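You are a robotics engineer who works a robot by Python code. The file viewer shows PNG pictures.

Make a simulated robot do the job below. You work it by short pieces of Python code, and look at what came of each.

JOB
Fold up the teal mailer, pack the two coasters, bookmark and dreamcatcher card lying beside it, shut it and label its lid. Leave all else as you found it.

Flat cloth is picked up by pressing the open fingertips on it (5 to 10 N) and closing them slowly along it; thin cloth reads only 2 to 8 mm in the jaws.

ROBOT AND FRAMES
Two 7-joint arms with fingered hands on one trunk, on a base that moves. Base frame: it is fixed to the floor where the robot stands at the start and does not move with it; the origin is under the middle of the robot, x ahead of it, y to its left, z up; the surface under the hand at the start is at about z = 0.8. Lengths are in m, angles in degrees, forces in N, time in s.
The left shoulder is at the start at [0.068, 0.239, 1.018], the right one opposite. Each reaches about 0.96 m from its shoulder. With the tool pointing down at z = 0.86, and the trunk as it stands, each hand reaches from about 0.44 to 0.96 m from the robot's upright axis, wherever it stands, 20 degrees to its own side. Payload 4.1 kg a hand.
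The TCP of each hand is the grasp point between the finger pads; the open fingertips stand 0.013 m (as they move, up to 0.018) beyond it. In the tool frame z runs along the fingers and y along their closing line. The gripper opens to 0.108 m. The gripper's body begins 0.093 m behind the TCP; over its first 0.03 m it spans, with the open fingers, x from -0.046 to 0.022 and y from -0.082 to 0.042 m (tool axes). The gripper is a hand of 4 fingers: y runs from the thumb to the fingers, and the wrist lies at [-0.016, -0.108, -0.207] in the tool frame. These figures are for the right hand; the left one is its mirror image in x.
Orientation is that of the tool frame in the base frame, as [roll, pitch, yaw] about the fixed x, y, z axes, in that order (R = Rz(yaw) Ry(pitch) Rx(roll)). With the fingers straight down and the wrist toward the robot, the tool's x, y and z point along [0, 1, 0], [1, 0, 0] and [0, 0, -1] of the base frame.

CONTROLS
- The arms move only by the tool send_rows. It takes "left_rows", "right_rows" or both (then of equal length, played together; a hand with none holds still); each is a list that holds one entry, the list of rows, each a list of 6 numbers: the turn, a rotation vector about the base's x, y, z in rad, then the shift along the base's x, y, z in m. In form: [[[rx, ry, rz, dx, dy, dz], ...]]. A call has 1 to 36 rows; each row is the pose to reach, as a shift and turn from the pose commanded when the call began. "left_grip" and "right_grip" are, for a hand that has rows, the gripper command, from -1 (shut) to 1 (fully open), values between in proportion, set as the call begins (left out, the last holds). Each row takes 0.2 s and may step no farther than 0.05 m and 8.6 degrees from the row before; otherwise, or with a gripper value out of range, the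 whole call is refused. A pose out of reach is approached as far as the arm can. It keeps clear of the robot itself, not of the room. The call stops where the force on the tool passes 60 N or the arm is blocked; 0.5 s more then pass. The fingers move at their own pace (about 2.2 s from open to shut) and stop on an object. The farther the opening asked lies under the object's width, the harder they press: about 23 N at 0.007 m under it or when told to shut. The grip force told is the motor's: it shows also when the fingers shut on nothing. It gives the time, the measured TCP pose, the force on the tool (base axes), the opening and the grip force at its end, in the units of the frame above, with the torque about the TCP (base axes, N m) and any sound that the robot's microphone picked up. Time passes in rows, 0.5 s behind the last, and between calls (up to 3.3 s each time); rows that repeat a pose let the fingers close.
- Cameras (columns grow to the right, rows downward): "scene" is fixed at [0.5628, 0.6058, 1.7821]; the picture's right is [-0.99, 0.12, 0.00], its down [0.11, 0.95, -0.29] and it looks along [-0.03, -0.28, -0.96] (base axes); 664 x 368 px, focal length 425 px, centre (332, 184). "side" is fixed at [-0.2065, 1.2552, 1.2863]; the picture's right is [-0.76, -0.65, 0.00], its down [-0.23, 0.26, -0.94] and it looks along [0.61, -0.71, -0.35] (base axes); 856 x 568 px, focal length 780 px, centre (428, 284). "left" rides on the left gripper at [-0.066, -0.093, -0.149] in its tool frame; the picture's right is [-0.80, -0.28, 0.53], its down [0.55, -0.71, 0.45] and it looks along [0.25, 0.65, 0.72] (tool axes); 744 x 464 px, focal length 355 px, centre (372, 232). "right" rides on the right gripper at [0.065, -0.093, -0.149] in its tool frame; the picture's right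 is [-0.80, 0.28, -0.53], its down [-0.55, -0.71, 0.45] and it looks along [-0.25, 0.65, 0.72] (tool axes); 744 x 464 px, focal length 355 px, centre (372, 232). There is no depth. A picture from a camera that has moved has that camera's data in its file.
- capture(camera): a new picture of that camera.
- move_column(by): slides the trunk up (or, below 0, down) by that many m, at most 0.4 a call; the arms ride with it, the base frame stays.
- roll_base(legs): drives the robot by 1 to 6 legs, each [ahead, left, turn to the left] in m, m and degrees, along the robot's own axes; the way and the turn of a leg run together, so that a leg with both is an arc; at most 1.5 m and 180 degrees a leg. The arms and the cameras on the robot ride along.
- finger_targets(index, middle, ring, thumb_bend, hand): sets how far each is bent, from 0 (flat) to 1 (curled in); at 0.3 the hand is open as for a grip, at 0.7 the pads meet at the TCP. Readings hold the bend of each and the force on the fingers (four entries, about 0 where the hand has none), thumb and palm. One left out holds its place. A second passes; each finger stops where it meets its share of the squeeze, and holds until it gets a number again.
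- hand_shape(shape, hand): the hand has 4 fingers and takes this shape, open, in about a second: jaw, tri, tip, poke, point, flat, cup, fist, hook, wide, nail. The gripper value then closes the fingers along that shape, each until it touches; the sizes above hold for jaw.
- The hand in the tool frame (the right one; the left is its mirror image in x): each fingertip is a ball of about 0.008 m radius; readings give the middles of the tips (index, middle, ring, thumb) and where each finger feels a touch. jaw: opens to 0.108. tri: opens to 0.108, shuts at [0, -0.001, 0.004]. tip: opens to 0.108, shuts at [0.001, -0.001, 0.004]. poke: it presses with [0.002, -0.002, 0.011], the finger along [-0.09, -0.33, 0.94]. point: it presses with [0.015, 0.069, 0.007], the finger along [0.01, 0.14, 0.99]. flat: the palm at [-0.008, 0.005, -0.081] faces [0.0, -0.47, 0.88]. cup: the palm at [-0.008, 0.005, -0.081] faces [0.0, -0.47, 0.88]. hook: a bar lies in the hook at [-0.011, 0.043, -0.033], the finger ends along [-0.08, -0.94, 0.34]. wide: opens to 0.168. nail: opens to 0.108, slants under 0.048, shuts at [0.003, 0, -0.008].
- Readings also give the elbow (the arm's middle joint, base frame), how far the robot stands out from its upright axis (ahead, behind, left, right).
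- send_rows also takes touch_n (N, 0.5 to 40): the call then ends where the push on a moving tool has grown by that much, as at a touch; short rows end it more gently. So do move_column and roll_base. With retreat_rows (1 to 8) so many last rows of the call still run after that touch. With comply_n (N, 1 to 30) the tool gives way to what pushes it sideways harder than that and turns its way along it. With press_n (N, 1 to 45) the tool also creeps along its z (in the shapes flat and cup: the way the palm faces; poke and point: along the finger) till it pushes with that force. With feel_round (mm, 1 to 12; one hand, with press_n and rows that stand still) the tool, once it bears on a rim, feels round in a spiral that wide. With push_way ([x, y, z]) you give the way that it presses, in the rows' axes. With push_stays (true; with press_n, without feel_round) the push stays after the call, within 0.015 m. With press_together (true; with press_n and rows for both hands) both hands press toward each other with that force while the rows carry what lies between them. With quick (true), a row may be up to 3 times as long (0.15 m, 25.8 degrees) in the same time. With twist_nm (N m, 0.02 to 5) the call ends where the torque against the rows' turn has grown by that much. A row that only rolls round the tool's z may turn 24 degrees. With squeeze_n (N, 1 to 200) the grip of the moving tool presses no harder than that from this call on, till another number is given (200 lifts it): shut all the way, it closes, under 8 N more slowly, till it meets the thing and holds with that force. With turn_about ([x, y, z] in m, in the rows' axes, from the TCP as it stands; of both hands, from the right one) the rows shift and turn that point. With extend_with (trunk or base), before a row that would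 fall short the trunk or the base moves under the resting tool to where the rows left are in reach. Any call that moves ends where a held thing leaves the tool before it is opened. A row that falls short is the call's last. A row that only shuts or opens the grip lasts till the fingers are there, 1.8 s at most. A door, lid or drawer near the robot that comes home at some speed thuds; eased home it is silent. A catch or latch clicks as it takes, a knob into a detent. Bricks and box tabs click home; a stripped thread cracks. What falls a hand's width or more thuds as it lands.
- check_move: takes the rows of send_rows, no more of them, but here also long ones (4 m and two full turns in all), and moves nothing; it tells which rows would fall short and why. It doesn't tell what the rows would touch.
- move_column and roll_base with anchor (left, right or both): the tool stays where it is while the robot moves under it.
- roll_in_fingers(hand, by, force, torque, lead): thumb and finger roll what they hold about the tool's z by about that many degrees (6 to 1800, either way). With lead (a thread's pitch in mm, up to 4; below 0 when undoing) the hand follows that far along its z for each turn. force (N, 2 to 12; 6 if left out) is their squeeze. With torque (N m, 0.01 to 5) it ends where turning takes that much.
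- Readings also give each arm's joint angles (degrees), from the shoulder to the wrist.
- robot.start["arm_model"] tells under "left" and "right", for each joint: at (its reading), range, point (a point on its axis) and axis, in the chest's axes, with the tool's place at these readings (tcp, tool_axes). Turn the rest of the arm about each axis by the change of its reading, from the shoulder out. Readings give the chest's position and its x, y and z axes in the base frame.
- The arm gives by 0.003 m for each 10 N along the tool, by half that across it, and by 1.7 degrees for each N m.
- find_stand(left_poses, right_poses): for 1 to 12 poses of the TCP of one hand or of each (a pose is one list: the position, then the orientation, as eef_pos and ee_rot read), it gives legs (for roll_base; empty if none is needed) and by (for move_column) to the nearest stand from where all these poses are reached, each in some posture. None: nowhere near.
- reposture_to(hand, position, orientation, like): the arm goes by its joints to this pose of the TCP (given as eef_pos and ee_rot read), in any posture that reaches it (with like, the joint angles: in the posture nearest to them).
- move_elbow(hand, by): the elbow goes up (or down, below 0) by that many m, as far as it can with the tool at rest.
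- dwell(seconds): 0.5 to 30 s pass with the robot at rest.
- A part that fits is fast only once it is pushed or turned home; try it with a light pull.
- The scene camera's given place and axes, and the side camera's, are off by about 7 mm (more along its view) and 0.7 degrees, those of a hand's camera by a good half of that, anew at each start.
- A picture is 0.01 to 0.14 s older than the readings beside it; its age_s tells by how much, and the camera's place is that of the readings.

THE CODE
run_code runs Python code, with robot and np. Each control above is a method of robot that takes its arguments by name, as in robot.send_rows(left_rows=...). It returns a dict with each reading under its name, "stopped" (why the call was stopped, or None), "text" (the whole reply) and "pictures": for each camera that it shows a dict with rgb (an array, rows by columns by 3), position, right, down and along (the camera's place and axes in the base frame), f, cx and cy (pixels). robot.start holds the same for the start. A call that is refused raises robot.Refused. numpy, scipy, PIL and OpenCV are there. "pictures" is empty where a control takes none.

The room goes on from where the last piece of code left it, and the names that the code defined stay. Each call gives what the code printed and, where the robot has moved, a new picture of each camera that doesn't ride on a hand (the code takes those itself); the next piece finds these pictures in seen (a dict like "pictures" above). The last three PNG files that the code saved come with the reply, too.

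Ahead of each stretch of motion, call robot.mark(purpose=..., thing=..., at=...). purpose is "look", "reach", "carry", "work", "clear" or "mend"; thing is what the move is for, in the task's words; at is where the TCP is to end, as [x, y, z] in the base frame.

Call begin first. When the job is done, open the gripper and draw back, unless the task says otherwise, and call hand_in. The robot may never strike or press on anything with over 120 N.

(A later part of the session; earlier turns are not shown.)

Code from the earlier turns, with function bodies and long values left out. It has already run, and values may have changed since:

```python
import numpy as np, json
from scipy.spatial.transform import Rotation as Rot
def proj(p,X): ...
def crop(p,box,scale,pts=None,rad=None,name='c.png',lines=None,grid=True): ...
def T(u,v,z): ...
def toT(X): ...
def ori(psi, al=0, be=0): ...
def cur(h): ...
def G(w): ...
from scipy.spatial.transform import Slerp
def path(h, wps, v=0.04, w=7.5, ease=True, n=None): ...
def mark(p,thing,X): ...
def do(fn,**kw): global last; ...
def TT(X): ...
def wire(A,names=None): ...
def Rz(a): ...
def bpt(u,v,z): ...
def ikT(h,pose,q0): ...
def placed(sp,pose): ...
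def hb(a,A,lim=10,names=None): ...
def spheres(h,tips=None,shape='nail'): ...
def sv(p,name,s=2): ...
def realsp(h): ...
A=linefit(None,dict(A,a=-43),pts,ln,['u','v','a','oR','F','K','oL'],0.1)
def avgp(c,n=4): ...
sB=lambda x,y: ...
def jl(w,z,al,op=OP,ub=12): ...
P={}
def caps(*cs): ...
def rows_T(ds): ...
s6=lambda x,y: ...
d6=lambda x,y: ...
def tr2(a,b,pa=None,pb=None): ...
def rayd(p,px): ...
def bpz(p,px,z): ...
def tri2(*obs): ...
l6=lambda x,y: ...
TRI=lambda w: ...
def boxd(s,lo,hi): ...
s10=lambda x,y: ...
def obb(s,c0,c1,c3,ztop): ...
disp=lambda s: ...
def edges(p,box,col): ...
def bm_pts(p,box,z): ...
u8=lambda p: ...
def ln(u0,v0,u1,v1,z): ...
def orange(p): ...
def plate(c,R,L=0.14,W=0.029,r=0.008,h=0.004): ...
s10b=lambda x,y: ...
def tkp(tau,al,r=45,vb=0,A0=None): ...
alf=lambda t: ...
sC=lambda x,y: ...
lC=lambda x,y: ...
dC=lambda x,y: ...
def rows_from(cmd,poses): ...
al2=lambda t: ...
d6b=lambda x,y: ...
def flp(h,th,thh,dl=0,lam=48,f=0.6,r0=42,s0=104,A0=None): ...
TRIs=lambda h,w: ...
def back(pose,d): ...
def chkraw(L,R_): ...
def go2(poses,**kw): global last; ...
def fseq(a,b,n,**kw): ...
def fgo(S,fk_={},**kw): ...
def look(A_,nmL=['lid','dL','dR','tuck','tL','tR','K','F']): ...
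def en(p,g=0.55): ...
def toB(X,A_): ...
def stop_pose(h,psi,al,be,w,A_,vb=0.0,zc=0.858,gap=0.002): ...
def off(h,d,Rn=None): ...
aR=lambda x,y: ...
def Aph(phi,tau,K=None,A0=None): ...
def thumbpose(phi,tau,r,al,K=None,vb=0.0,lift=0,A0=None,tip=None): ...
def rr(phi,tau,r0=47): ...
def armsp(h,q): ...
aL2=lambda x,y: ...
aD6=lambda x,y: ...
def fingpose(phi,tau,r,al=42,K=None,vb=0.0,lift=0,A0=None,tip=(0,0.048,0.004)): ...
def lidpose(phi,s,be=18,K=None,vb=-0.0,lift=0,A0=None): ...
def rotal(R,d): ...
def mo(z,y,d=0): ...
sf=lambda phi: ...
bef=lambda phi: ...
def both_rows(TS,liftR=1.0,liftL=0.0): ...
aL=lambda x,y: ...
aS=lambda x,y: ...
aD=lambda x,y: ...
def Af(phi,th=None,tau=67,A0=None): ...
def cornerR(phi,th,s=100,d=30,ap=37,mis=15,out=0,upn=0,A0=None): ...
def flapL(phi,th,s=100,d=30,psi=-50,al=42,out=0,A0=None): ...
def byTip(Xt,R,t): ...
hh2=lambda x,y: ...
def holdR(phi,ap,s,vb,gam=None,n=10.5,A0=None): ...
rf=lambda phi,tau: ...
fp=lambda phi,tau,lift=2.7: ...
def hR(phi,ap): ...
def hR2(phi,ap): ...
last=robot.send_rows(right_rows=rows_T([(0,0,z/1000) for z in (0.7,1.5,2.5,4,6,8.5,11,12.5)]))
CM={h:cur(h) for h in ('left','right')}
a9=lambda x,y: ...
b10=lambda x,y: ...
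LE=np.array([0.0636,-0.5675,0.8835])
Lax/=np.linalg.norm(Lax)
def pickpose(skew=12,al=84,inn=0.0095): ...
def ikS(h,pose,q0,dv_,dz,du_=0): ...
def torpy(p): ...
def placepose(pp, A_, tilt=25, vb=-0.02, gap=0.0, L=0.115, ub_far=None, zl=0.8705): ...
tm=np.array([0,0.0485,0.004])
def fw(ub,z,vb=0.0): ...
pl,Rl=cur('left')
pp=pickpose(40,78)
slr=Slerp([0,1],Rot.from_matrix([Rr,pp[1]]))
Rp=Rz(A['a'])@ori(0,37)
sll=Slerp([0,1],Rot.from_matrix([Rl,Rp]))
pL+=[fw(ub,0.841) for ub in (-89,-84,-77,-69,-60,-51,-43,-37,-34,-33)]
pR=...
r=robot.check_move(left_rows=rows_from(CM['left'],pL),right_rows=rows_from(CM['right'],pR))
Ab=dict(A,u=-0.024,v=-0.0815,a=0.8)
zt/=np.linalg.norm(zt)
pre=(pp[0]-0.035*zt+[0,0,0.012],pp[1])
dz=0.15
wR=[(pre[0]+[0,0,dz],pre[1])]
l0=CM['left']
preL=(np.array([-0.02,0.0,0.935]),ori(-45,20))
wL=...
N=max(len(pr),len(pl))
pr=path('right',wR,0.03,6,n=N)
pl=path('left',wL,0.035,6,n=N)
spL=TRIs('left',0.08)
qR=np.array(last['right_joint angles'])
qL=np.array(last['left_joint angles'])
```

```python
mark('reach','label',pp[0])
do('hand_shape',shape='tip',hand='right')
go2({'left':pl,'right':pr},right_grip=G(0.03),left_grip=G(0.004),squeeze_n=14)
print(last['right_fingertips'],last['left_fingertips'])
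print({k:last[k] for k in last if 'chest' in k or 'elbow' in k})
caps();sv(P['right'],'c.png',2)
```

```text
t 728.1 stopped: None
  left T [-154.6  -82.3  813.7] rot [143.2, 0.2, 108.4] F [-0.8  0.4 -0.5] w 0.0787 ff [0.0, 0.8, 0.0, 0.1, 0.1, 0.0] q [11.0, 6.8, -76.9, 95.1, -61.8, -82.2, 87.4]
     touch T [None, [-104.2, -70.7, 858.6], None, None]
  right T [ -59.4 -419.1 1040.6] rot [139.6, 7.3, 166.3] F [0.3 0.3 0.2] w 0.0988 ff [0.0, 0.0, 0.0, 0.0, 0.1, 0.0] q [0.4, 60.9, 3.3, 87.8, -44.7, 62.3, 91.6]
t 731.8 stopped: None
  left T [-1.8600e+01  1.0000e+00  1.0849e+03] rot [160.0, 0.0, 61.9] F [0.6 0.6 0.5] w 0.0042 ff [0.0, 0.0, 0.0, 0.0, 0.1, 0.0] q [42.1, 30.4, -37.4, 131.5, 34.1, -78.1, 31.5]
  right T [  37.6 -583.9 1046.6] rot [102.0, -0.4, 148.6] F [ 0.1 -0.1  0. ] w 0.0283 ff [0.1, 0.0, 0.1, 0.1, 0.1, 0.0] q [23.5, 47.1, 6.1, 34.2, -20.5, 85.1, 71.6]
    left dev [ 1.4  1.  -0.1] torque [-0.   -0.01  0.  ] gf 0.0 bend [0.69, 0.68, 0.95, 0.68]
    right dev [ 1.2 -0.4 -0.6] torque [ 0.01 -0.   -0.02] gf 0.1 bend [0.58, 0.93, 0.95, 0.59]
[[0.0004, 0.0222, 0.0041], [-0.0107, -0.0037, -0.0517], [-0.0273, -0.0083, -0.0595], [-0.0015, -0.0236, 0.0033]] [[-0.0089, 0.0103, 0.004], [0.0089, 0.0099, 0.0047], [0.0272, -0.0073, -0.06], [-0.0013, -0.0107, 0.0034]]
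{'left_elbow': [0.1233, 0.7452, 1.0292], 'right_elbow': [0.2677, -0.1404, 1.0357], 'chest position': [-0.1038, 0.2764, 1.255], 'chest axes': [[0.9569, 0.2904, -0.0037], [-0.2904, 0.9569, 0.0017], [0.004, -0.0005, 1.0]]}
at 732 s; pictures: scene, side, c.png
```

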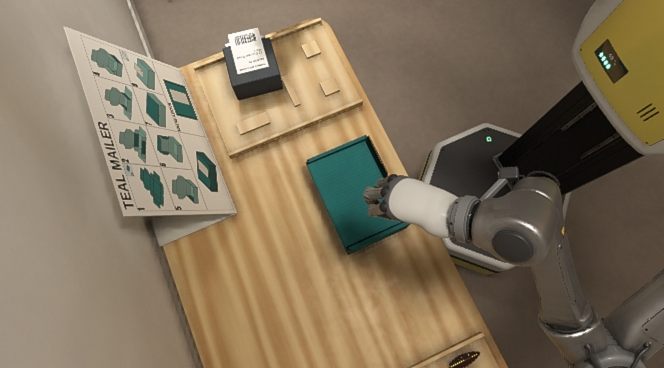

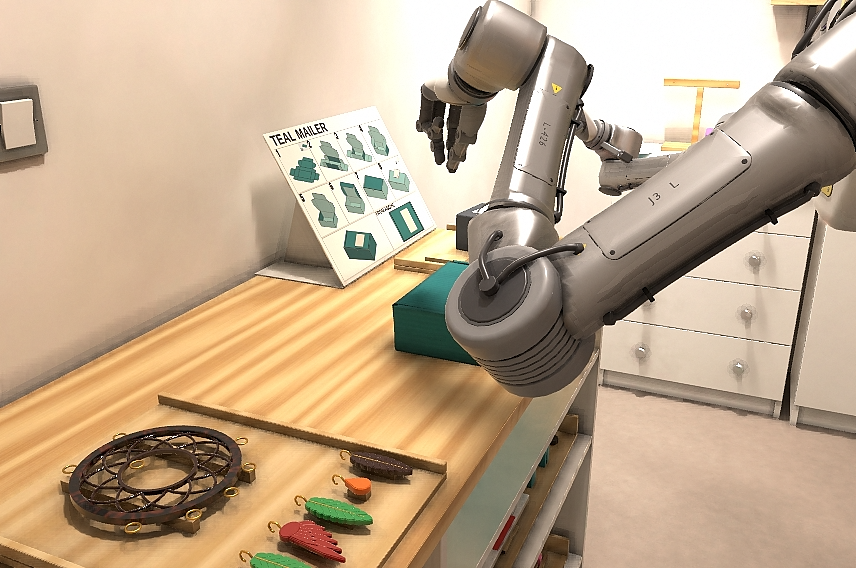

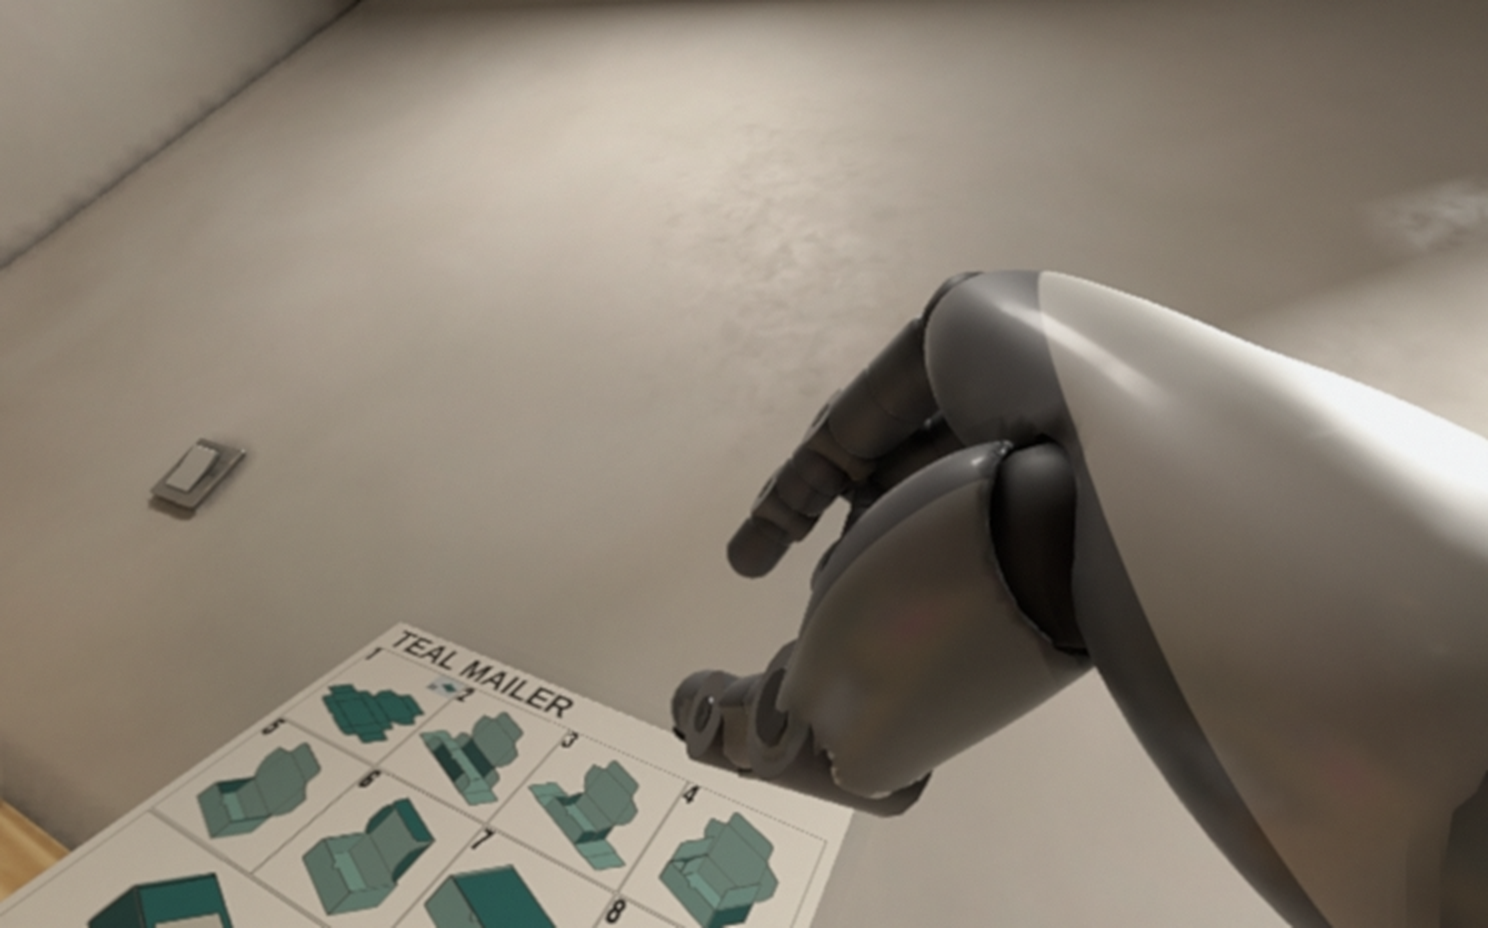

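```python
def tabclear(X,r):
    # distance to table slab (with trays as 0.822 high at v<-0.3 and v>0.3)
    lo=np.array([-0.164,-0.589,0.0]);hi=np.array([0.45,1.3,0.80])
    d1=np.linalg.norm(np.maximum(np.maximum(lo-X,X-hi),0),axis=1)-r
    d2=np.linalg.norm(np.maximum(np.maximum(np.array([-0.155,-0.575,0])-X,X-np.array([0.24,-0.29,0.822])),0),axis=1)-r
    d3=np.linalg.norm(np.maximum(np.maximum(np.array([-0.155,0.30,0])-X,X-np.array([0.24,0.7,0.835])),0),axis=1)-r
    return np.minimum(np.minimum(d1,d2),d3)
for h in ('left','right'):
    s=armsp(h,last[h+'_joint angles'])
    X=np.vstack([s[0],s[3]])-[0,0,0.15];r=np.r_[s[1],0.075]
    print(h,'elbow',(s[3]*1000).round(),'wrist',(s[4]*1000).round(),(tabclear(X,r)*1000).round())
    sp=realsp(h);X=sp[0]-[0,0,0.15];d=tabclear(X,sp[1]);i=d.argmin();print(round(d[i]*1000),sp[2][i],disp((X,sp[1],sp[2])),hb((X,sp[1],sp[2]),Ab,60))
print(sp[2])
```

```text
left elbow [-242.  377. 1031.] wrist [-134.  132. 1244.] [ 37.  43.  57.  78. 107. 141. 179. 216. 244. 275. 262. 235. 223.  24.]
121 t3 (403, 'i2') {'lid': (53, 't3'), 'dL': (54, 't3'), 'oL': (54, 't3'), 'tL': (51, 't3'), 'iL': (51, 't3')}
right elbow [-358. -514. 1035.] wrist [-122. -746.  984.] [150. 122.  94.  68.  49.  45.  58.  83. 111.  82.  97. 138. 161. 137.]
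40 t2 (44, 't3') {'table': (-24, 'wrist')}
['i1', 'i1', 'i1', 'i1', 'i1', 'i2', 'i2', 'i2', 'i2', 'i3', 'i3', 'i3', 'm1', 'm1', 'm1', 'm1', 'm1', 'm2', 'm2', 'm2', 'm2', 'm3', 'm3', 'm3', 'r1', 'r1', 'r1', 'r1', 'r1', 'r2', 'r2', 'r2', 'r2', 'r3', 'r3', 'r3', 't1', 't1', 't1', 't1', 't1', 't1', 't2', 't2', 't2', 't2', 't3', 't3', 't3', 't3', 'palm', 'palm', 'palm', 'palm', 'palm', 'palm', 'palm', 'palm', 'palm', 'palm', 'palm', 'palm', 'palm', 'palm', 'palm', 'palm', 'palm', 'palm', 'ring', 'ring', 'ring', 'wrist', 'wrist', 'wrist', 'brk', 'brk', 'brk', 'brk', 'cam', 'cam']
at 732 s; pictures: none, as the robot has not moved
```

```python
do('move_column',by=-0.15)
CM={h:cur(h) for h in ('left','right')}
print(last['chest position'])
caps();
lab=np.array([(118,-458.6),(41.4,-447.7),(26.6,-562),(100.3,-573),(118,-458.6)])/1000
labL=[np.array([T(a,b,0.8835) for a,b in lab])]
crop(P['right'],(150,130,550,464),3.5,name='a.png',lines=labL)
crop(P['scene'],(200,0,330,110),8,name='b.png',lines=labL)
crop(P['left'],(0,0,744,464),2,name='c.png',lines=labL)
```

```text
t 734.2 stopped: None
  left T [-18.3   1.2 935.2] rot [160.0, 0.0, 61.9] F [0.4 0.7 0.7] w 0.0039 ff [0.0, 0.1, 0.1, 0.1, 0.0, 0.1] q [42.0, 30.3, -37.6, 131.2, 33.9, -77.8, 31.4]
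  right T [  36.7 -582.4  897.9] rot [102.1, -0.4, 148.7] F [ 0.2 -0.7  0.3] w 0.0283 ff [0.0, 0.0, 0.0, 0.0, 0.0, 0.0] q [23.7, 46.7, 7.3, 33.8, -21.8, 85.4, 71.8]
[-0.1042, 0.2768, 1.1081]
at 734 s; pictures: scene, side, a.png, b.png, c.png
```

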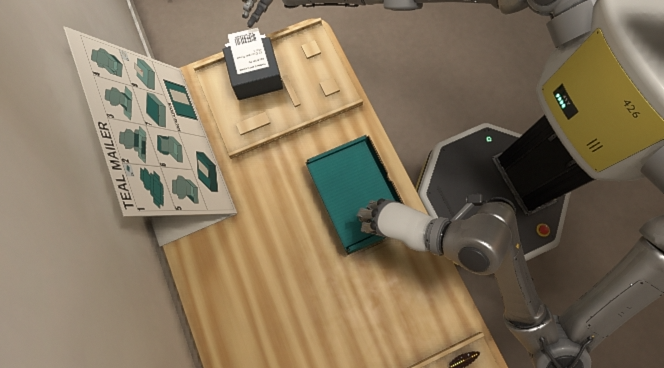

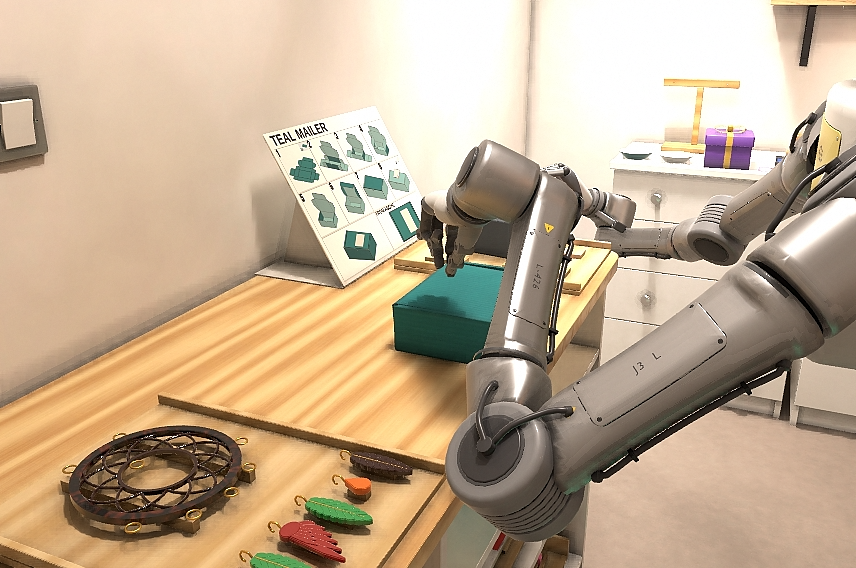

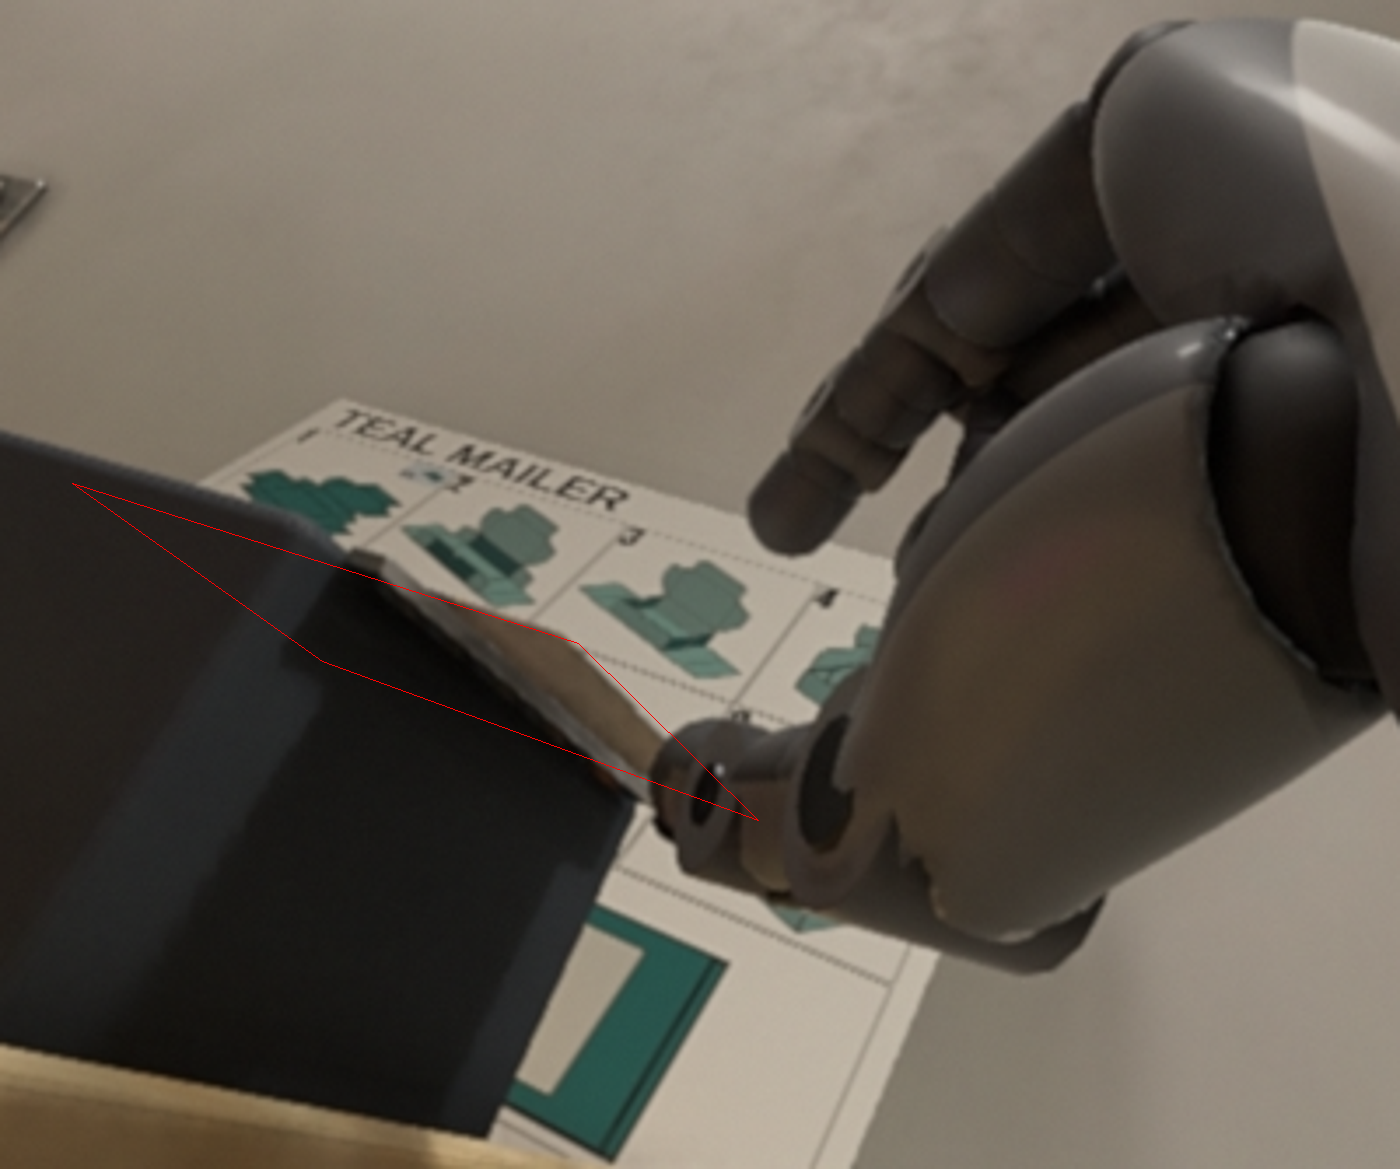

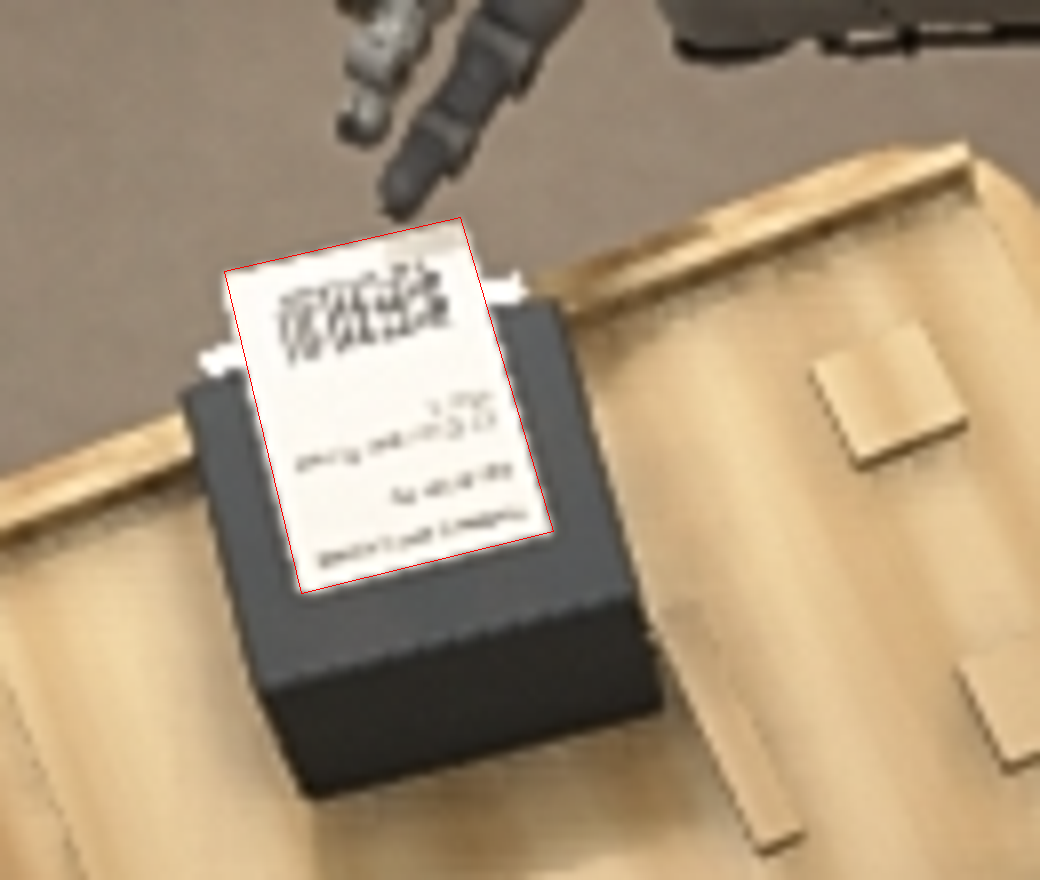

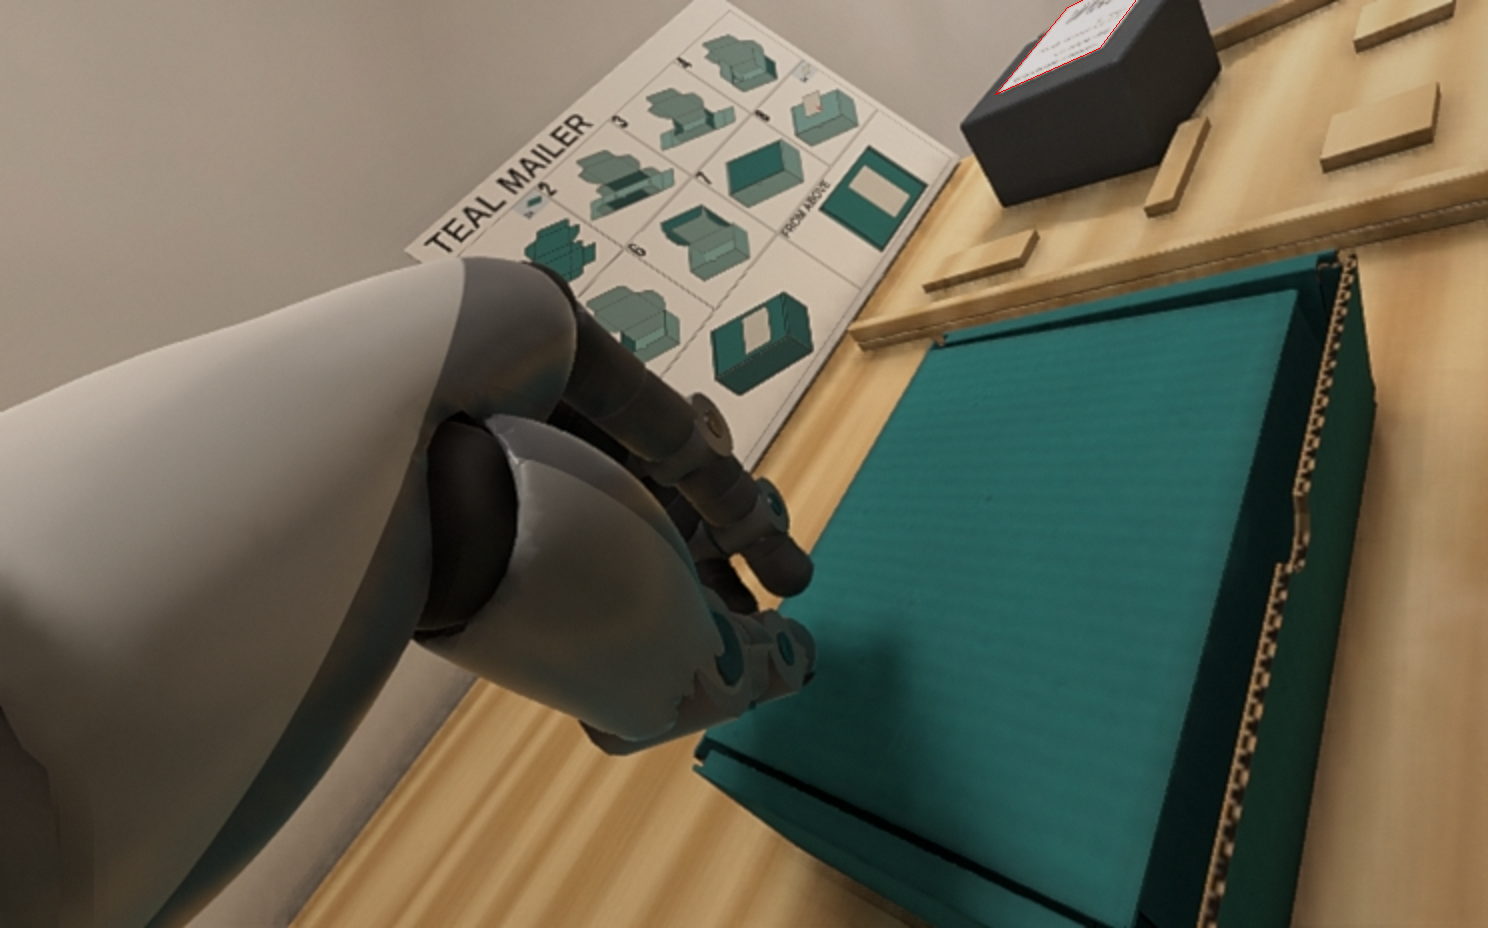

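```python
pr_=avgp('right',5)
c_=cur('right');tips=[TT(c_[0]+c_[1]@np.array(t)) for t in np.array(last['right_fingertips'])[[0,3]]]
crop(en(pr_,0.7),(230,240,410,390),8,pts=tips,rad=0.008,name='a.png',lines=labL)
crop(en(pr_,0.7),(230,240,410,390),8,name='b.png')
print([proj(pr_,T(a,b,0.8835)) for a,b in lab])
```

```text
[array([242.03372893, 319.02355108]), array([170.77497727, 268.03567649]), array([315.25455185, 313.8931263 ]), array([366.57446746, 364.36348763]), array([242.03372893, 319.02355108])]
at 734 s; pictures: a.png, b.png
```

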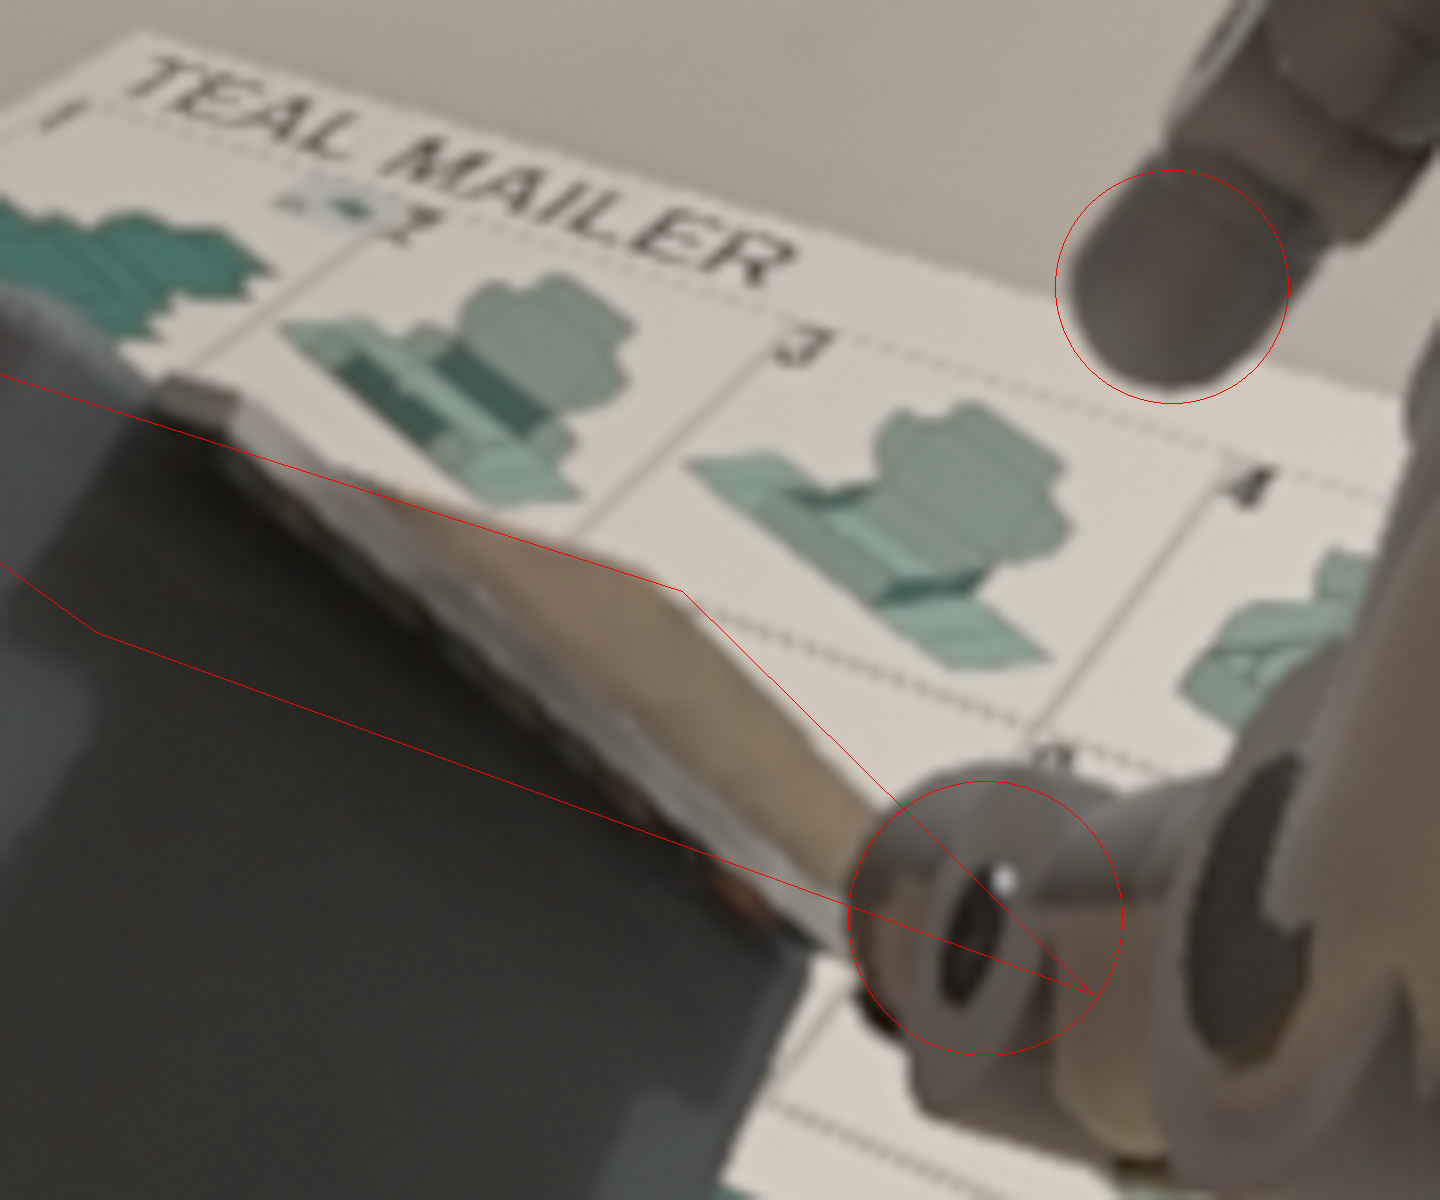

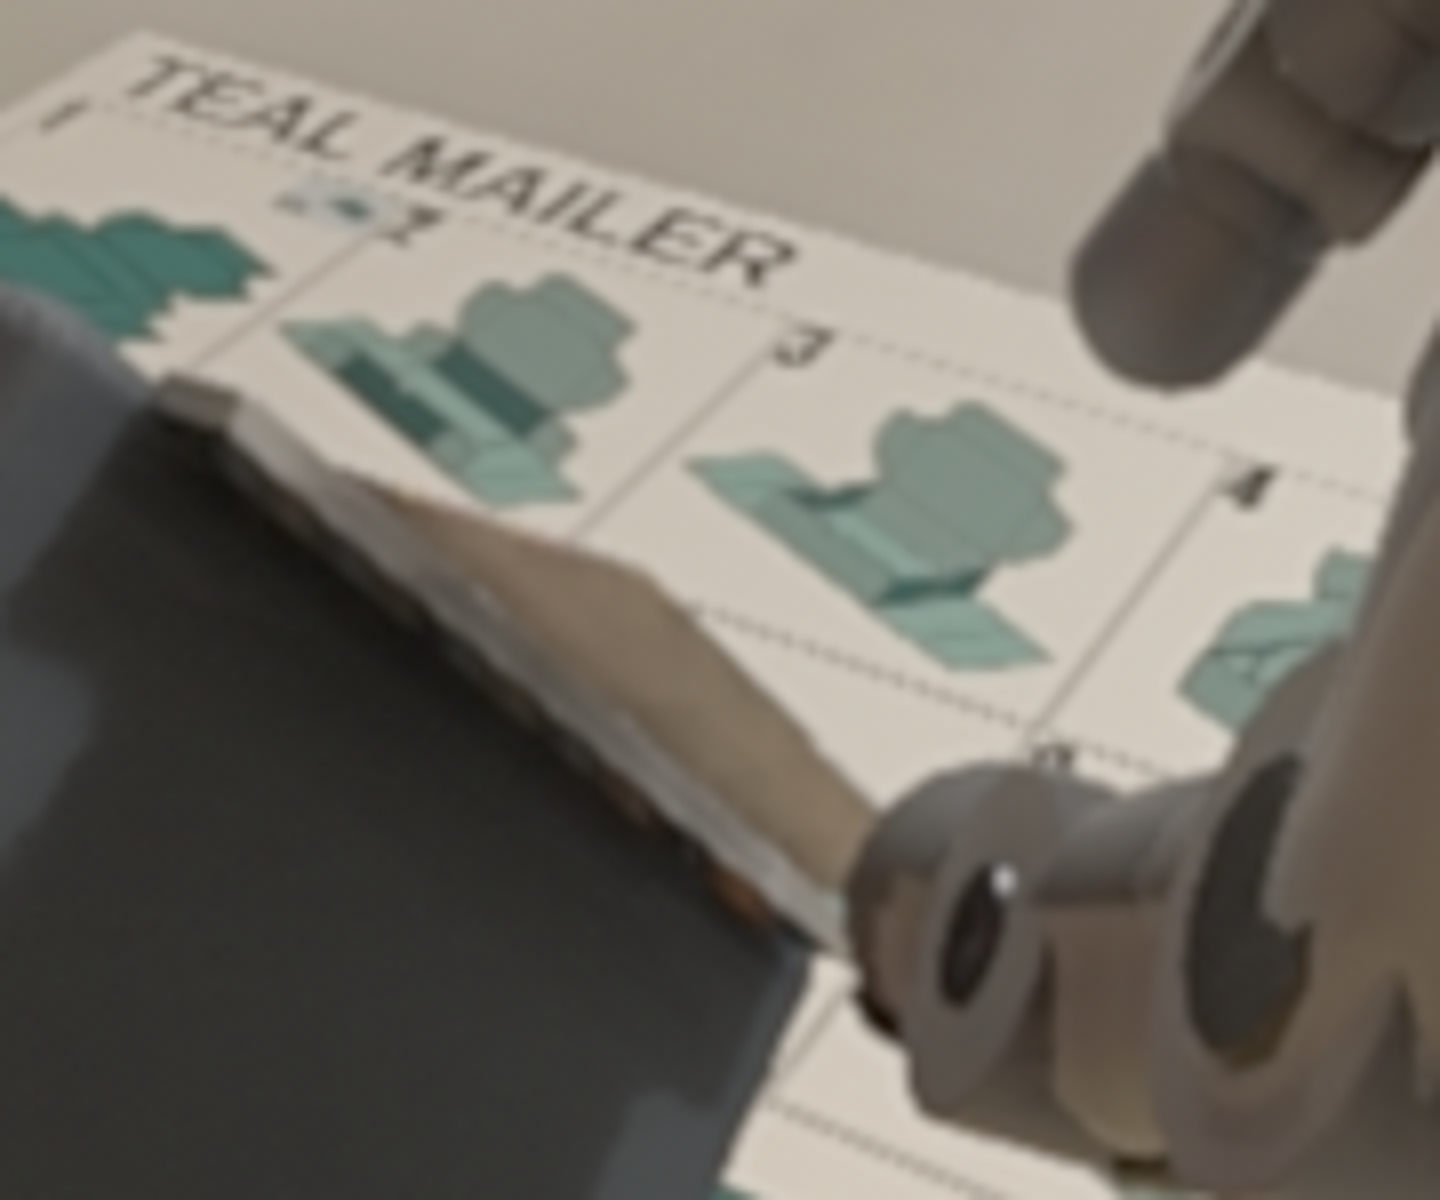

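```python
f8=lambda x,y:np.array([230+x/8,240+y/8])
def bT(p,px,z): return toT(bpz(p,px,z))[:2]*1000
def la(X): 
    d=np.array(X)-LE[:2]*1000; return np.round([d@Lax[:2],d@np.array([Lax[1],-Lax[0]])],1)
for z in (0.8825,0.8835,0.885):
    print(z,'corner',la(bT(pr_,f8(645,572),z)),'end pt',la(bT(pr_,f8(875,808),z)),'long edge',la(bT(pr_,f8(340,470),z)),'bar top',la(bT(pr_,f8(240,398),z-0.001)),la(bT(pr_,f8(330,465),z-0.001)),la(bT(pr_,f8(835,895),z-0.001)))
ps_=avgp('scene',6)
print(tri2((pr_,f8(645,572)),(ps_,np.array([200+462/8,217/8]))))
print(tri2((pr_,f8(240,398)),(ps_,np.array([200+520/8,274/8]))))
```

```text
0.8825 corner [-384.5 -733.1] end pt [-394.1 -696.2] long edge [-361.7 -727.9] bar top [-359.3 -739.2] [-363.1 -732.3] [-386.4 -664.2]
0.8835 corner [-383.1 -729. ] end pt [-392.9 -691.1] long edge [-359.7 -723.6] bar top [-357.1 -735.2] [-361.1 -728.1] [-385.  -658.1]
0.885 corner [-380.8 -722.8] end pt [-391.1 -683.5] long edge [-356.6 -717.3] bar top [-353.8 -729.1] [-357.9 -721.7] [-382.8 -649. ]
(array([  26.1, -560.3,  884.2]), [[2.0, -0.3], [0.2, 0.3]])
(array([  17. , -534.8,  883.3]), [[1.9, -0.0], [0.3, 0.3]])
at 734 s; pictures: none, as the robot has not moved
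```

```python
LE=np.array([0.0636,-0.5675,0.8840])
pp=pickpose(40,78,0.0120)
c_=cur('right')
w=[(c_[0]+0.006*zt+[0,0,-0.009],pp[1]),(pp[0]-0.012*zt,pp[1]),pp]
pr=path('right',w,0.012,6)
print(robot.check_move(right_rows=rows_from(CM['right'],pr))['text'])
spR=spheres('right',np.array(last['right_fingertips']),'jaw')
print([disp(placed(spR,p_)) for p_ in pr], [round(tabclear(placed(spR,p_)[0],spR[1]).min()*1000) for p_ in pr])
go2({'right':pr})
pr_=avgp('right',3)
crop(en(pr_,0.7),(230,220,450,400),6,name='a.png')
ps_=avgp('scene',4);crop(ps_,(200,0,330,110),8,name='b.png')
```

```text
every row is in reach
right fingertips at the last pose, as now bent (base frame): [[0.692, -0.057, 0.906], [0.669, -0.112, 0.892], [0.679, -0.129, 0.891], [0.687, -0.066, 0.863]]
[(41, 't3'), (34, 'i3'), (25, 't3'), (18, 't3'), (15, 't3')] [34, 27, 23, 22, 22]
t 735.4 stopped: None
  left T [-18.2   1.  934.4] rot [160.0, 0.0, 61.9] F [-0.3  0.2 -0.3] w 0.0039 ff [0.0, 0.1, 0.0, 0.1, 0.0, 0.1] q [41.9, 30.3, -37.6, 131.2, 33.9, -77.8, 31.4]
  right T [  65.7 -557.5  884.6] rot [101.8, 0.0, 148.2] F [ 0.  -0.2 -1.3] w 0.0283 ff [0.0, 0.0, 0.0, 0.0, 0.1, 0.0] q [26.3, 44.1, 5.6, 32.3, -22.5, 83.9, 69.0]
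    right dev [ 2.7  0.3 -1.1] torque [ 0.01 -0.    0.04] gf 0.0 bend [0.58, 0.93, 0.95, 0.59]
at 735 s; pictures: scene, side, a.png, b.png
```

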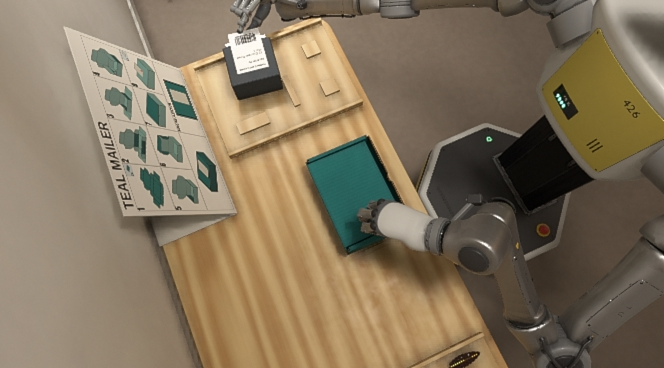

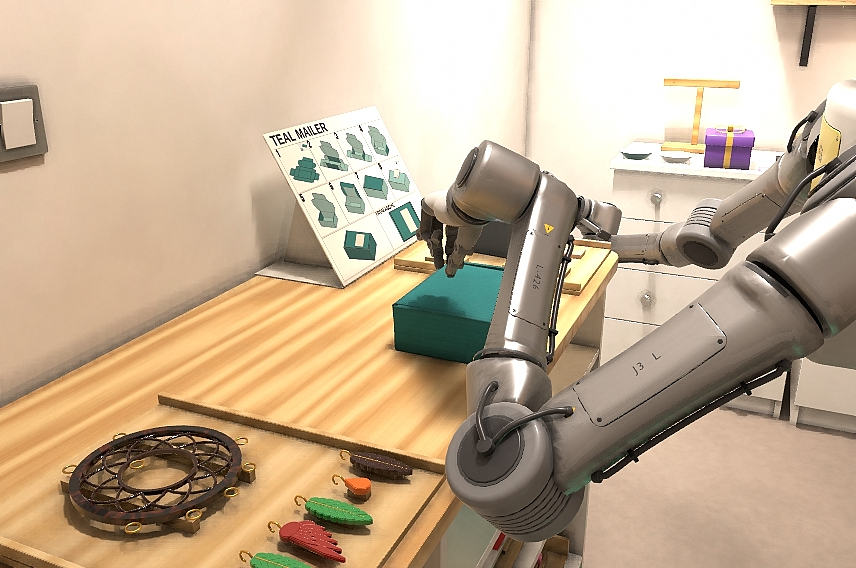

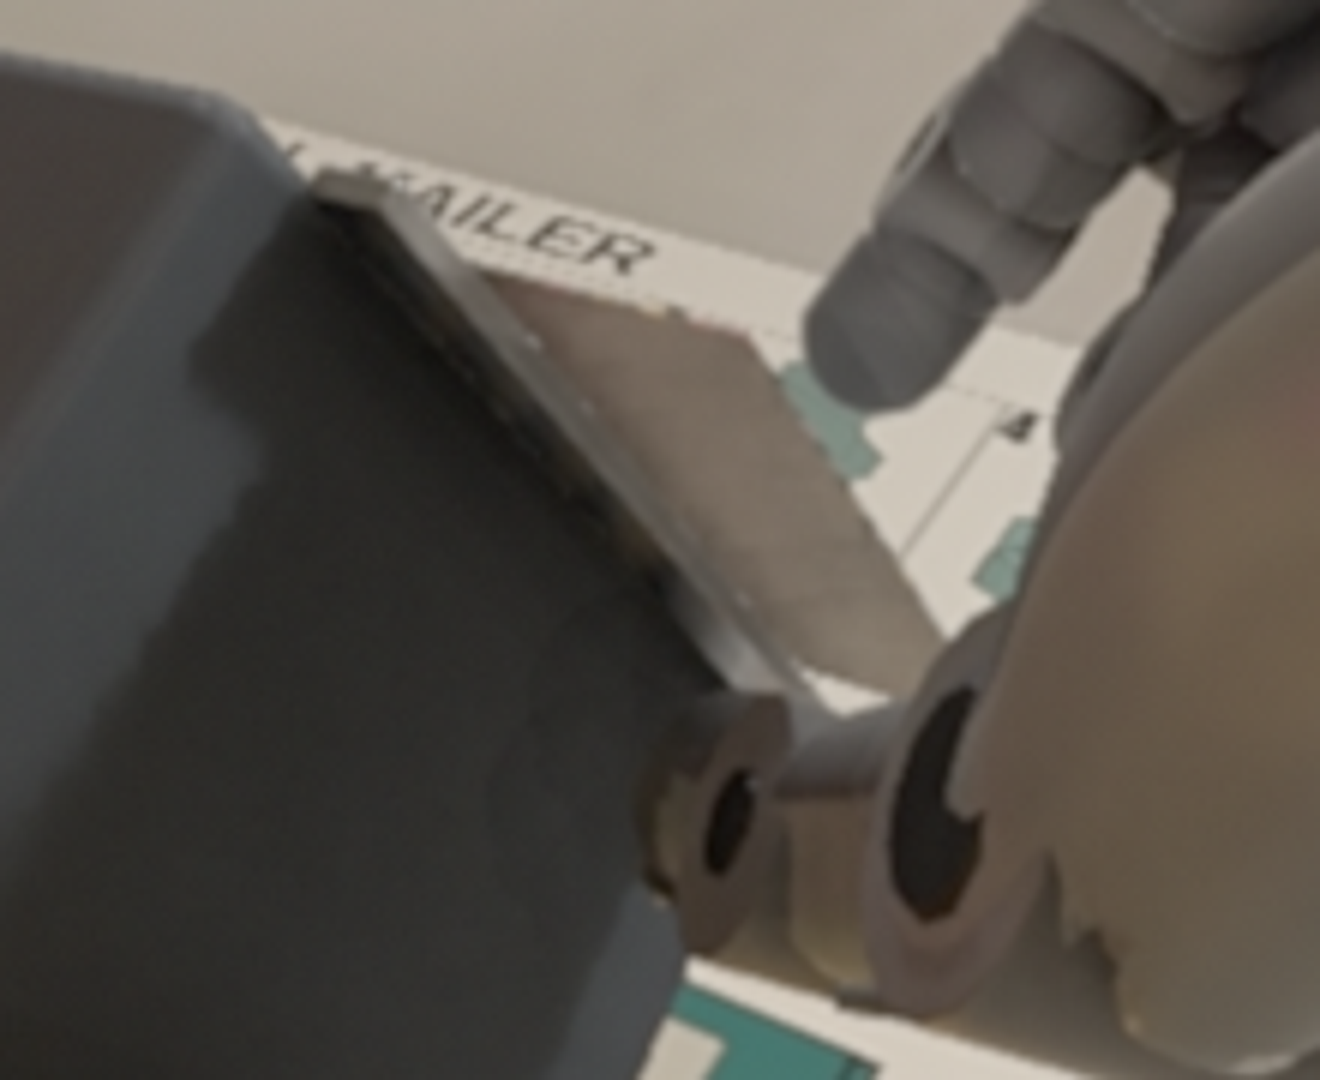

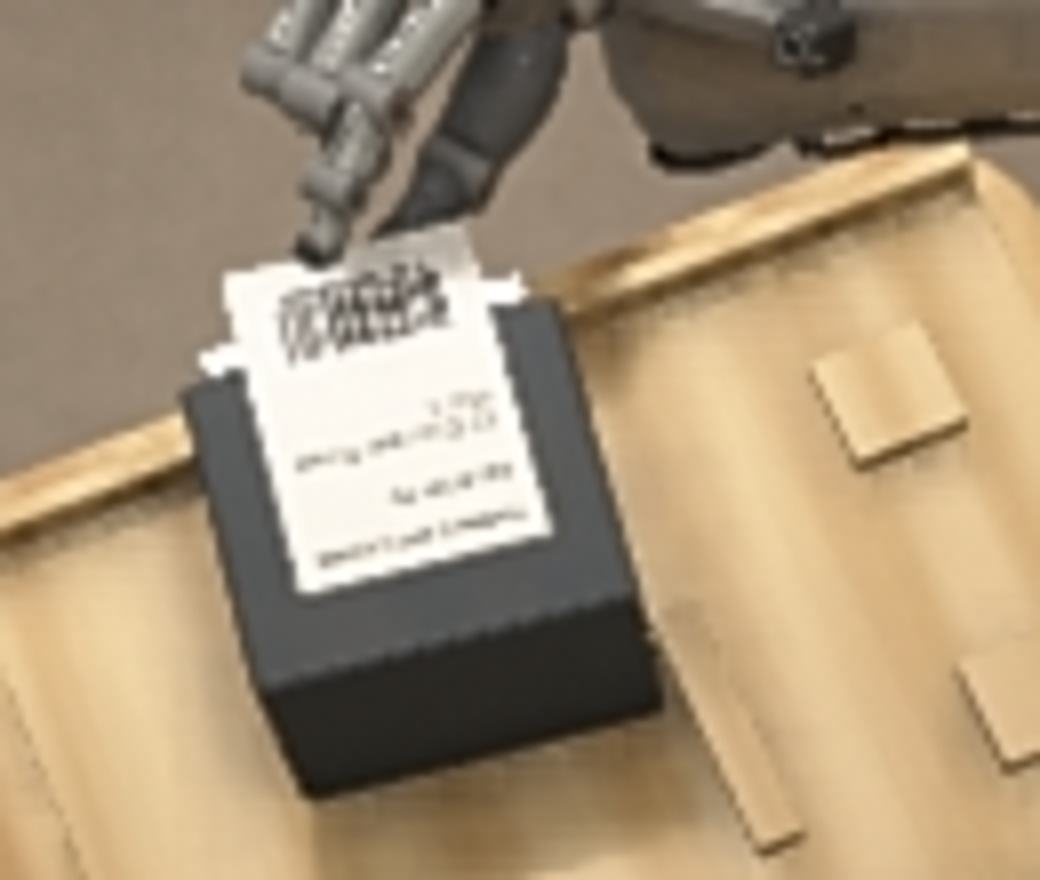

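```python
go2({'right':[CM['right']]*3},right_grip=-1,squeeze_n=12)
print(last['right_fingertips'])
pr_=avgp('right',3)
crop(en(pr_,0.7),(230,220,450,400),6,name='a.png')
ps_=avgp('scene',4);crop(ps_,(200,0,330,110),8,name='b.png')
pl_=avgp('left',3);crop(pl_,(460,0,640,120),7,name='c.png')
```

```text
t 737.3 stopped: None
  left T [-18.2   1.1 934.3] rot [160.0, 0.0, 61.9] F [-0.4  0.3 -0.4] w 0.0039 ff [0.1, 0.0, 0.0, 0.0, 0.0, 0.0] q [41.9, 30.3, -37.6, 131.2, 33.9, -77.7, 31.4]
  right T [  65.9 -557.9  885.1] rot [101.8, 0.0, 148.1] F [ 1.5 -1.3  1.8] w 0.0 ff [12.0, 0.0, 0.0, 0.1, 7.9, 0.1] q [26.3, 44.1, 5.7, 32.2, -22.4, 83.9, 69.0]
     touch T [[67.7, -550.9, 883.9], None, None, [66.6, -555.5, 882.0]]
    right dev [ 2.9 -0.1 -0.6] torque [ 0.06 -0.05 -0.04] gf 12.4 bend [0.69, 0.95, 0.97, 0.7]
[[0.0043, 0.0037, 0.0049], [-0.0096, -0.0033, -0.055], [-0.0262, -0.0078, -0.0629], [0.0011, -0.0079, 0.0027]]
at 737 s; pictures: scene, side, a.png, b.png, c.png
```

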